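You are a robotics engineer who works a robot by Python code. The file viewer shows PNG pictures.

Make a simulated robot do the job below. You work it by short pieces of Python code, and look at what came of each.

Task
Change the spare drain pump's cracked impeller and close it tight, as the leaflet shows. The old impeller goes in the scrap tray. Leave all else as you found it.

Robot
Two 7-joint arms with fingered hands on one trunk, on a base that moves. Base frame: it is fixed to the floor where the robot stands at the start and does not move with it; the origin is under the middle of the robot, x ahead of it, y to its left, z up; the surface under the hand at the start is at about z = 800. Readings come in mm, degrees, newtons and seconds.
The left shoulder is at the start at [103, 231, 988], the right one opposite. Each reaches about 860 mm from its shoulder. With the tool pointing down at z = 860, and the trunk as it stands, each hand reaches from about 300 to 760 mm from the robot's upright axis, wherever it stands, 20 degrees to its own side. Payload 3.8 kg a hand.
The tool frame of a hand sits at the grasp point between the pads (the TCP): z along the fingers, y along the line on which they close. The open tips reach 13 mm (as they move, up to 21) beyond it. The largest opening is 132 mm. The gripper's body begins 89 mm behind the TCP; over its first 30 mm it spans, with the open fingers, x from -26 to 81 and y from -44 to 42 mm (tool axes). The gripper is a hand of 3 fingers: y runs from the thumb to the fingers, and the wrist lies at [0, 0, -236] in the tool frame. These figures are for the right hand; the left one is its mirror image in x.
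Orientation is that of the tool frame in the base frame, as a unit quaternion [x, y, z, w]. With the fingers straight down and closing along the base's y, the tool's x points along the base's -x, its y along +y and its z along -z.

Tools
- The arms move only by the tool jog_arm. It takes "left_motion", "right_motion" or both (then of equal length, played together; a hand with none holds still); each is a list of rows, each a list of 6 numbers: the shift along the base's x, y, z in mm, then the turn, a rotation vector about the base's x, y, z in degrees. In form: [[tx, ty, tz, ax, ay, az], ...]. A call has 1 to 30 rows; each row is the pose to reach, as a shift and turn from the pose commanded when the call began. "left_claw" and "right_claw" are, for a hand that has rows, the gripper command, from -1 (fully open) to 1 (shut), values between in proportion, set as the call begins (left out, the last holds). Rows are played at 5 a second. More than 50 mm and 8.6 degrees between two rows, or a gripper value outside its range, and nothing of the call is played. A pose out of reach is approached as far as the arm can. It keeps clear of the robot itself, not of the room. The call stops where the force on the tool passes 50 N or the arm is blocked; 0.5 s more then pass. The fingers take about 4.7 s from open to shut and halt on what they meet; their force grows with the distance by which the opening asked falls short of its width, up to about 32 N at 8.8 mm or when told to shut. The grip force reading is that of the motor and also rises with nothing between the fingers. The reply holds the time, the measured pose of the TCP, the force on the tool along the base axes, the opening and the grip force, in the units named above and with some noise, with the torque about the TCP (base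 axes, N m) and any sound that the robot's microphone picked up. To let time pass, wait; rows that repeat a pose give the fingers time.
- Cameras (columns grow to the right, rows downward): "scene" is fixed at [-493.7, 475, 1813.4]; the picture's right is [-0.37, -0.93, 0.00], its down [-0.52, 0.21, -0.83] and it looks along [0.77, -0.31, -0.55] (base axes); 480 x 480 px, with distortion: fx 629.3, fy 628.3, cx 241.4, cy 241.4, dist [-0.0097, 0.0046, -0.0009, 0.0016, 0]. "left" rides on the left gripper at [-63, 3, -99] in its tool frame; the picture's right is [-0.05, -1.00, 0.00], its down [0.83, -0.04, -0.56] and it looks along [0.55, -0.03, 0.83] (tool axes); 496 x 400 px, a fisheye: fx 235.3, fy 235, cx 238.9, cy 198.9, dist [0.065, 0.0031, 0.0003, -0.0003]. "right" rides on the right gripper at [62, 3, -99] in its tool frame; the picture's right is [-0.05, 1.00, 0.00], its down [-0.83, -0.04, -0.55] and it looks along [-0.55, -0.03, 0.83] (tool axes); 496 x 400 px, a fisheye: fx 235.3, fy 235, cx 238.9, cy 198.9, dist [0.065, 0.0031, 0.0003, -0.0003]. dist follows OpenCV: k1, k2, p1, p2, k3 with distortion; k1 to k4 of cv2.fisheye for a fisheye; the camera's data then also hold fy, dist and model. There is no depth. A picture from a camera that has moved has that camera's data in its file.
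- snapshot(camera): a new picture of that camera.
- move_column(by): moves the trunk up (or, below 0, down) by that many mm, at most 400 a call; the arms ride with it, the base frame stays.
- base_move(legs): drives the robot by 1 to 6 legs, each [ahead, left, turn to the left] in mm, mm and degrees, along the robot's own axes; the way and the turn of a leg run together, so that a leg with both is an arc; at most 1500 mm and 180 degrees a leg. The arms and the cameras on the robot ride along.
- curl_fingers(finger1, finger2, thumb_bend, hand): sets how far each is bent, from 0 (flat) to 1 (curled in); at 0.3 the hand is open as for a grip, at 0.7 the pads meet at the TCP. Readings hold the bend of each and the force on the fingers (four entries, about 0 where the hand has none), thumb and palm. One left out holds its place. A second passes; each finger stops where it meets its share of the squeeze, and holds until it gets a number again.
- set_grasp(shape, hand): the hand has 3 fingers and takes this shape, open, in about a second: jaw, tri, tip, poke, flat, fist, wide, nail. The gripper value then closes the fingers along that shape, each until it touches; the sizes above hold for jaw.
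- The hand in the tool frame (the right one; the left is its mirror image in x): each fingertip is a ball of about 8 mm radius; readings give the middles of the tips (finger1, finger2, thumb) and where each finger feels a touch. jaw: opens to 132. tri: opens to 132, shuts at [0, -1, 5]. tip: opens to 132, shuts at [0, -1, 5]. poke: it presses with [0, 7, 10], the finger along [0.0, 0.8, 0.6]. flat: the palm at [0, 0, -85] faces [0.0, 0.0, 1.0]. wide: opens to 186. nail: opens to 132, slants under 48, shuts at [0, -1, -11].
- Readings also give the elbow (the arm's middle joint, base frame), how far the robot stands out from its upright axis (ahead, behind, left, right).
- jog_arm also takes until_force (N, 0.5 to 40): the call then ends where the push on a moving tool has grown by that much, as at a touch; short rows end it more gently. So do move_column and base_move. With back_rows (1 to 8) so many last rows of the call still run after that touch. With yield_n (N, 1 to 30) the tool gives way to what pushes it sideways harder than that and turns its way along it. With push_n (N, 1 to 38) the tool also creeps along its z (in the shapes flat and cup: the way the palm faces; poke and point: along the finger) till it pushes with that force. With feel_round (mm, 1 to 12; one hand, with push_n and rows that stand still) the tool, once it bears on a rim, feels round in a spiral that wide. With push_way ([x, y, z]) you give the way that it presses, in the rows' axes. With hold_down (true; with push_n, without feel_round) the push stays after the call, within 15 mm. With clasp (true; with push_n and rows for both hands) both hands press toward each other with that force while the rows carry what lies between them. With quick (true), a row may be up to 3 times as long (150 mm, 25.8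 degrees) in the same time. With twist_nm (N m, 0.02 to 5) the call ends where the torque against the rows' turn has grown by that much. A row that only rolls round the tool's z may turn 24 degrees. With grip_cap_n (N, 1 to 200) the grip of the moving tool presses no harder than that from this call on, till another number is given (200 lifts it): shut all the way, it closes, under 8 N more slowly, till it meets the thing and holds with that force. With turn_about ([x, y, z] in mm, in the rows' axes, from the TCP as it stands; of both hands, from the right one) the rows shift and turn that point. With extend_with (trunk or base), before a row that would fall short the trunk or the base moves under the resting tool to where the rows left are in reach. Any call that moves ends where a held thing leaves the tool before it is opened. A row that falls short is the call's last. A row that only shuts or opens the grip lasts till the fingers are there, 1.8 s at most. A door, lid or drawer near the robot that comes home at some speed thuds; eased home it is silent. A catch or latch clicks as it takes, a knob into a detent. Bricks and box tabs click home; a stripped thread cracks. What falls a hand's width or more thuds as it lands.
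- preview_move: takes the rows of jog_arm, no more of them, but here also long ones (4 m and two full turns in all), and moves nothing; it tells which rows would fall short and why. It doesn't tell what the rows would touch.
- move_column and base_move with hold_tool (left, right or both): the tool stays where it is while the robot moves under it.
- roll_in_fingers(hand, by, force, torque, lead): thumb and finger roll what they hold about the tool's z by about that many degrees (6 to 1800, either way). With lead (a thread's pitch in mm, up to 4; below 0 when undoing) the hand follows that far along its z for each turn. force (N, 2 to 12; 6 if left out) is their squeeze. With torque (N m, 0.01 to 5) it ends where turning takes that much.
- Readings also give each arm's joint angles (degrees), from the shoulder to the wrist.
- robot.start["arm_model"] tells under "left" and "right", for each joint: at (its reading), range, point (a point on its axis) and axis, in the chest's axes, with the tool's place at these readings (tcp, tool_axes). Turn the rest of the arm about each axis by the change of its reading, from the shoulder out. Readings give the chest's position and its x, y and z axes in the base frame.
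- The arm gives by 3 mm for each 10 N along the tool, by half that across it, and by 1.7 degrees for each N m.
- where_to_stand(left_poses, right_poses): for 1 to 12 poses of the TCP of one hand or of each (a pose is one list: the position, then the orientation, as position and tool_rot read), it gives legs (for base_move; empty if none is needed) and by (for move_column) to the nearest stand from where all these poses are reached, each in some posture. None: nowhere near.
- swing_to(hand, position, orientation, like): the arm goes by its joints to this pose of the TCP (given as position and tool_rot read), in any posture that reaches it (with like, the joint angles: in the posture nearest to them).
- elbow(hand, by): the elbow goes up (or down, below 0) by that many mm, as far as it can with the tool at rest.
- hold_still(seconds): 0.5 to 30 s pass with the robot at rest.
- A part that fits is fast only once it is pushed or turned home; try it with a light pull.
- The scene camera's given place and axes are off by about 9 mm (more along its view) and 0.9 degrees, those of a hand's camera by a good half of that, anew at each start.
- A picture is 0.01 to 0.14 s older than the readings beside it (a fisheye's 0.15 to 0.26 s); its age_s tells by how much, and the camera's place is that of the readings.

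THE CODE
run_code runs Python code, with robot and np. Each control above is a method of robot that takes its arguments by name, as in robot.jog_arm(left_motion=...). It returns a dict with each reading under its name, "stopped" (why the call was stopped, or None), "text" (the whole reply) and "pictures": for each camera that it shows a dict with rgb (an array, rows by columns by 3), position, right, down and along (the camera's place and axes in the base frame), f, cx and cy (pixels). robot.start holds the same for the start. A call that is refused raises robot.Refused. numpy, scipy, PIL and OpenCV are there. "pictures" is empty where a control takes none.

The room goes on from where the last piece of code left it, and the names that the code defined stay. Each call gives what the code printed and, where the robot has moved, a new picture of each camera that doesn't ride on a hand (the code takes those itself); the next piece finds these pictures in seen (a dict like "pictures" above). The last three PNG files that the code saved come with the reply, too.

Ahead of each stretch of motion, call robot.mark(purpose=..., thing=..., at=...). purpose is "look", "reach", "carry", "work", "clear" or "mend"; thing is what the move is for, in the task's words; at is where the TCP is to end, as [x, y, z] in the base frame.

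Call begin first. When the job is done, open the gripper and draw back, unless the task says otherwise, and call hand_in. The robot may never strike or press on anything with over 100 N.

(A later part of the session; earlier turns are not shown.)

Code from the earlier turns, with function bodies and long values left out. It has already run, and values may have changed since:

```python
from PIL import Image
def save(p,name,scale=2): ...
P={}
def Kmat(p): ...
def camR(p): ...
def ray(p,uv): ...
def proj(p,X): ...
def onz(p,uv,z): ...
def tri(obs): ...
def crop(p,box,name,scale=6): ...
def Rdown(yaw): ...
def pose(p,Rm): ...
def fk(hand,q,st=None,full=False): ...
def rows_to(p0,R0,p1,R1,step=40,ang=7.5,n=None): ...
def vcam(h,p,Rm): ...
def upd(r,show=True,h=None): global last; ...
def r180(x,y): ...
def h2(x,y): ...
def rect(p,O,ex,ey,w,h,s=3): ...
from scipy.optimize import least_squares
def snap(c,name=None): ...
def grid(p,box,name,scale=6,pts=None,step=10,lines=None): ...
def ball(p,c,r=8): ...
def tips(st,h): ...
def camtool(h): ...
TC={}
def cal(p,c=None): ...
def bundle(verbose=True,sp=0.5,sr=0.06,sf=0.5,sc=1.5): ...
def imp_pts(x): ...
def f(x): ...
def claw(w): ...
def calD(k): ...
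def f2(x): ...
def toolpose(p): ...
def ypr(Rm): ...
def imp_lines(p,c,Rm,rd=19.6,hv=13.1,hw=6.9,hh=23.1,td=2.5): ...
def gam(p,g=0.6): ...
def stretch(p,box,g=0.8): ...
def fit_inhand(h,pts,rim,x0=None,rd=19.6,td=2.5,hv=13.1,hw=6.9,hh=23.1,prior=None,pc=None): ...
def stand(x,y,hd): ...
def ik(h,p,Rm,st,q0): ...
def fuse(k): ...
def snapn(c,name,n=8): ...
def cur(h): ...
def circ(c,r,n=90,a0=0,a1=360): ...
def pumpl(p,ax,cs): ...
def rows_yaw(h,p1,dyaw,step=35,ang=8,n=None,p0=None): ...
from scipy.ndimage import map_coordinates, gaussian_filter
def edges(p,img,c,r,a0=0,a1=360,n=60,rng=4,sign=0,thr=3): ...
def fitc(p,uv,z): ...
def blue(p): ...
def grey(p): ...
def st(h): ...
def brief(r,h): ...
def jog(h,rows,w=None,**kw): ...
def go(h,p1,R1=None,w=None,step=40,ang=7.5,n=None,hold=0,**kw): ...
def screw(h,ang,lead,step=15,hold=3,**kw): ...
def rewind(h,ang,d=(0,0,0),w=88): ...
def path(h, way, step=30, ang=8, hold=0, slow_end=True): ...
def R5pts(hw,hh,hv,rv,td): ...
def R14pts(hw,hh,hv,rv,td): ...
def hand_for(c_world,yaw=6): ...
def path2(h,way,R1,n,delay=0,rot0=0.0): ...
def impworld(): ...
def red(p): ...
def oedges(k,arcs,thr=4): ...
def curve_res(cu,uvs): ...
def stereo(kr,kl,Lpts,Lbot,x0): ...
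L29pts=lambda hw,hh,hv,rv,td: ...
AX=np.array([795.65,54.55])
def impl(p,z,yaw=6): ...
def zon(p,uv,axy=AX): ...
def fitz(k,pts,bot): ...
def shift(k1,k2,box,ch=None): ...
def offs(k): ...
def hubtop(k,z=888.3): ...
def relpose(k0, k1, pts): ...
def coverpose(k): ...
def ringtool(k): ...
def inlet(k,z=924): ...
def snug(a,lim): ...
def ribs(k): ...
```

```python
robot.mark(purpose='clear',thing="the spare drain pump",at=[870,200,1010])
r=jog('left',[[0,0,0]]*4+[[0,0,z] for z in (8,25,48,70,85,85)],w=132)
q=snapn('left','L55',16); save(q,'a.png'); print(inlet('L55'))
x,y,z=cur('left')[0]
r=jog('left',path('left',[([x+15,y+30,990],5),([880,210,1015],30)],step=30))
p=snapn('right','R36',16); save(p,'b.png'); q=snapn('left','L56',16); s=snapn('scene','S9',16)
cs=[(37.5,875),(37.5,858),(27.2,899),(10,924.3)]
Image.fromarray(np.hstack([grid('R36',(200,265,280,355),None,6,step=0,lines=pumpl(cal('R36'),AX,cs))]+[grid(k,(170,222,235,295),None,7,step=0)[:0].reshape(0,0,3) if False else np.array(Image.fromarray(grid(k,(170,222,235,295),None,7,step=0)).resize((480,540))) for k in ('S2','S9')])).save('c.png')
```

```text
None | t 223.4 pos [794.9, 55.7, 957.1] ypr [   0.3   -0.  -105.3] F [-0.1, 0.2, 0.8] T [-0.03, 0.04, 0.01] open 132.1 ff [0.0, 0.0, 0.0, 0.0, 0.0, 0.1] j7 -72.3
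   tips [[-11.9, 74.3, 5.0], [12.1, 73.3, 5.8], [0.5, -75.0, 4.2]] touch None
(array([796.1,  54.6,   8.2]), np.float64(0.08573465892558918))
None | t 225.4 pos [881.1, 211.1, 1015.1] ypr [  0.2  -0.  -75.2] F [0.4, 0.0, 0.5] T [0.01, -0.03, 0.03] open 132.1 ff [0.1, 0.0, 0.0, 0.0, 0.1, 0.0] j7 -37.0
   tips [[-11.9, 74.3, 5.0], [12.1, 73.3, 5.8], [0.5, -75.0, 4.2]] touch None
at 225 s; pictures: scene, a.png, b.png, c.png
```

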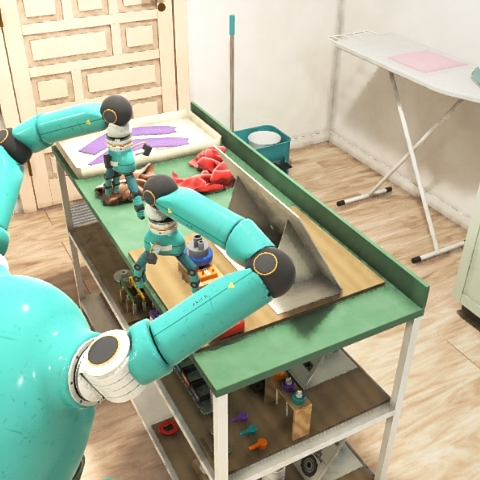

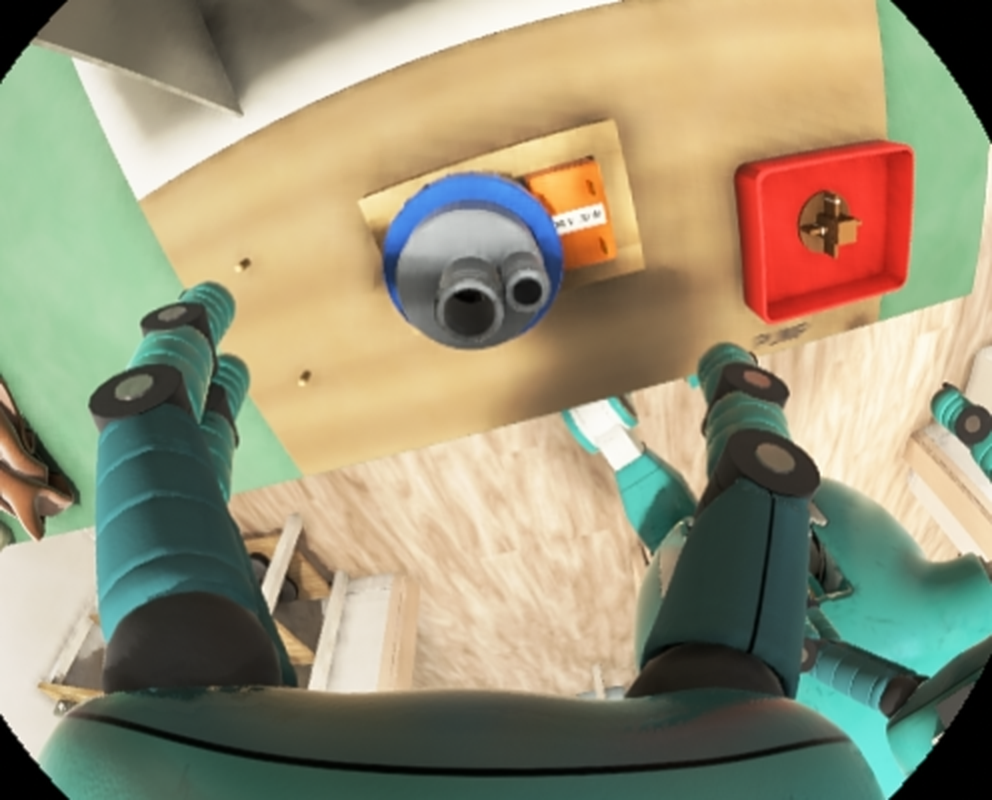

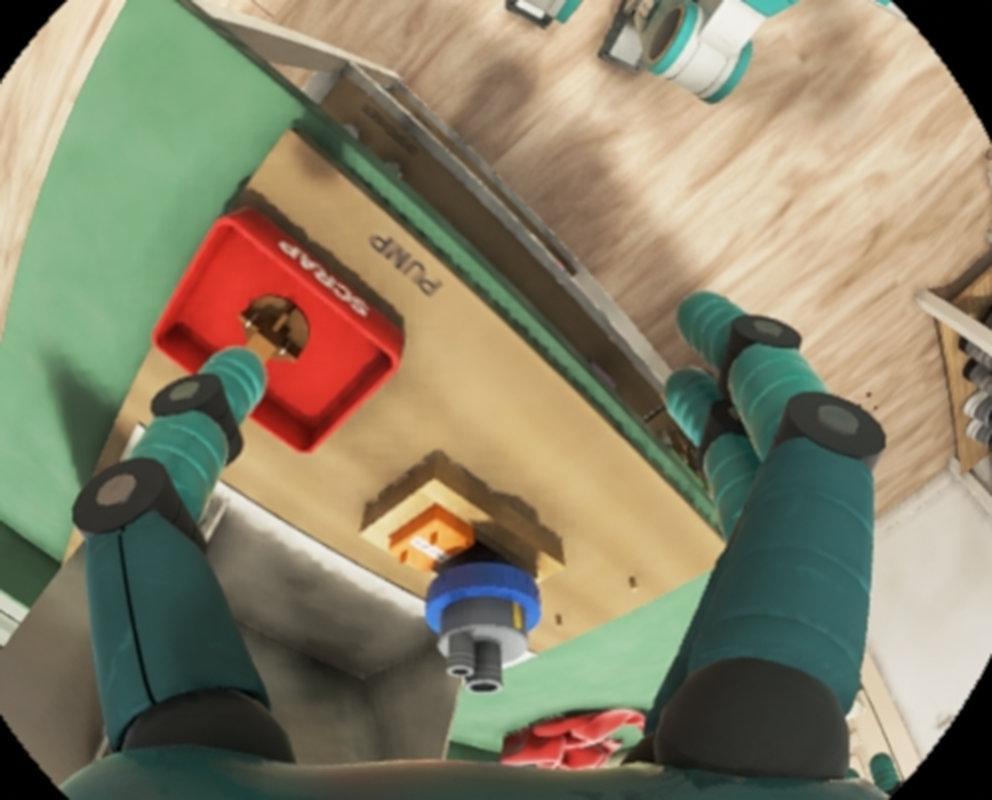

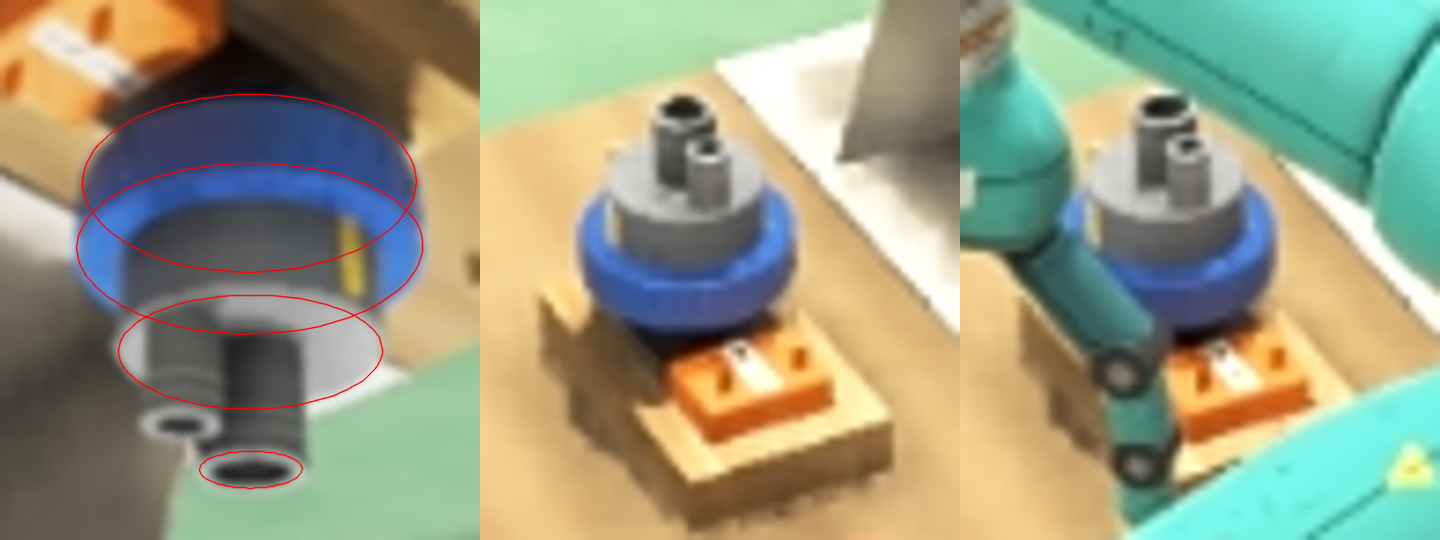

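```python
print('ring',shift('S2','S9',(196,250,215,268),blue),shift('S2','S9',(196,255,215,268)),'spouts',shift('S2','S9',(191,232,206,251)),'coil',shift('S2','S9',(202,266,219,277)))
print('px per mm',proj(cal('S2'),[[*AX,870],[*AX,880]]))
```

```text
ring [0.1, -0.32] [0.01, -0.16] spouts [0.01, -0.16] coil [-0.14, 0.07]
px per mm [[197.7 254.1]
 [197.6 250.9]]
at 225 s; pictures: none, as the robot has not moved
```

```python
pc=cal(TC['left'])
def fit3(e,r,x0):
    s=least_squares(lambda x:curve_res(proj(pc,circ(x,r,721)),e),x0,loss='soft_l1',f_scale=0.3); return s.x
for k,zi in (('L5',-53),('L6',-53),('L7',-52),('L8',-51.5),('L12',-49),('L50',-51.5),('L52',-51.5),('L54',-51.5)):
    img=np.log(grey(P[k])+10)*50; x=[0,0,zi]
    for rng in (6,3): e=edges(pc,img,x,8.2,0,360,90,rng=rng,sign=1,thr=2); x=fit3(e,8.2,x)
    b=blue(P[k]); e=np.vstack([edges(pc,b,[0,0,-4],36.5,a0,a1,12,rng=5,sign=-1,thr=3).reshape(-1,2) for a0,a1 in ((88,112),(248,272))])
    uv=e; w=uv[:,0].max()-uv[:,0].min()
    # near inner edge of the ring's top, taken on the axis of the inlet
    e2=edges(pc,b,[0,0,-4],28.3,150,210,20,rng=6,sign=1,thr=3)
    zr=least_squares(lambda z:curve_res(proj(pc,circ([x[0],x[1],z[0]],28.3,721)),e2),[-4],loss='soft_l1',f_scale=0.3).x[0]
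    print(k,'inlet',np.round(x,2).tolist(),'ring width px',round(w,1),'ring z',round(zr,2),'inlet above ring',round(zr-x[2],2))
Image.fromarray(np.hstack([grid(gam(P[k],0.7),(155,95,320,285),None,4,step=10) for k in ('L5','L54')])).save('a.png')
```

```text
L5 inlet [-5.62, 0.03, -58.94] ring width px 151.2 ring z -21.66 inlet above ring 37.29
L6 inlet [-5.77, 0.03, -58.99] ring width px 149.5 ring z -23.5 inlet above ring 35.49
L7 inlet [-0.73, -0.16, -52.66] ring width px 150.5 ring z -7.79 inlet above ring 44.87
L8 inlet [-1.09, -0.18, -51.7] ring width px 149.7 ring z -6.85 inlet above ring 44.85
L12 inlet [-0.08, -0.42, -49.33] ring width px 148.7 ring z -6.97 inlet above ring 42.36
L50 inlet [-0.47, 0.58, -51.6] ring width px 148.1 ring z -7.04 inlet above ring 44.55
L52 inlet [-0.53, 0.7, -51.68] ring width px 148.1 ring z -7.04 inlet above ring 44.64
L54 inlet [-0.71, 0.77, -51.88] ring width px 148.3 ring z -7.92 inlet above ring 43.96
at 225 s; pictures: a.png
```

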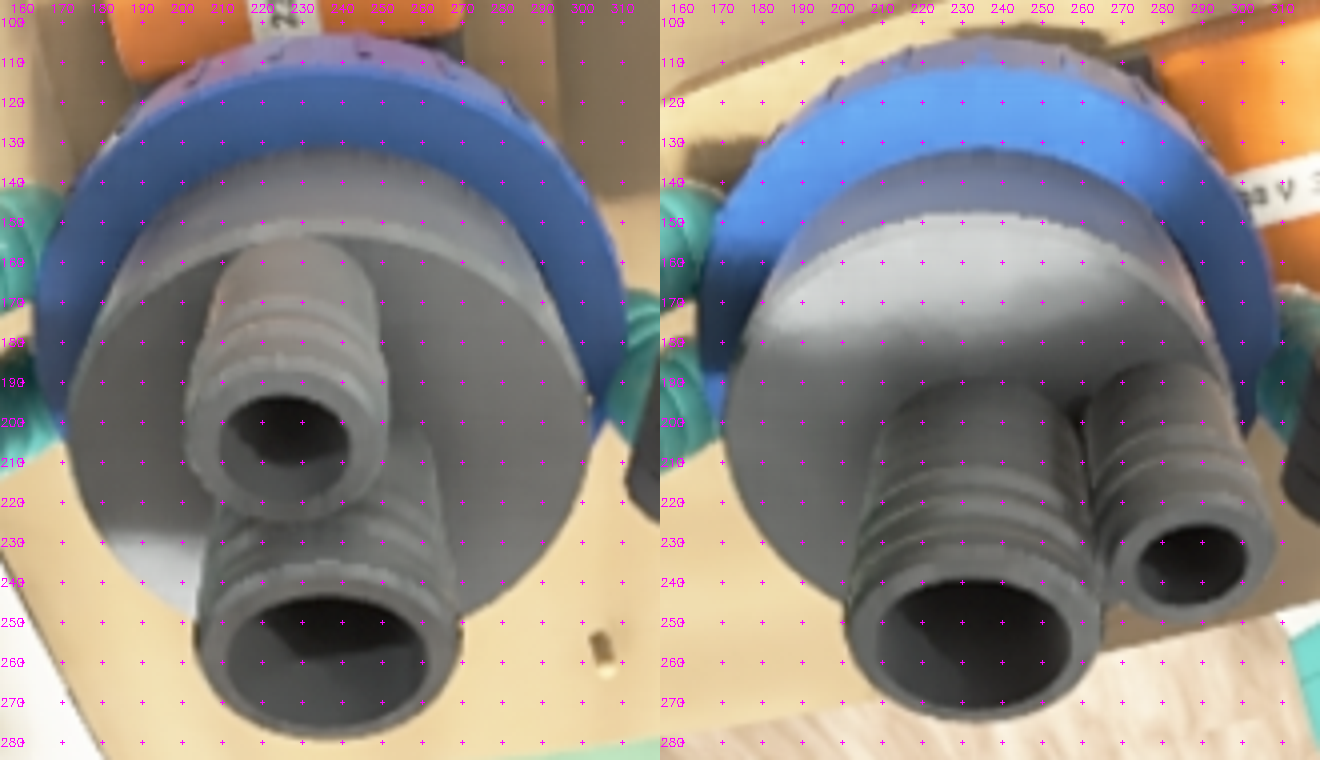

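Request:
hand_in()

```text
Handed in.
```

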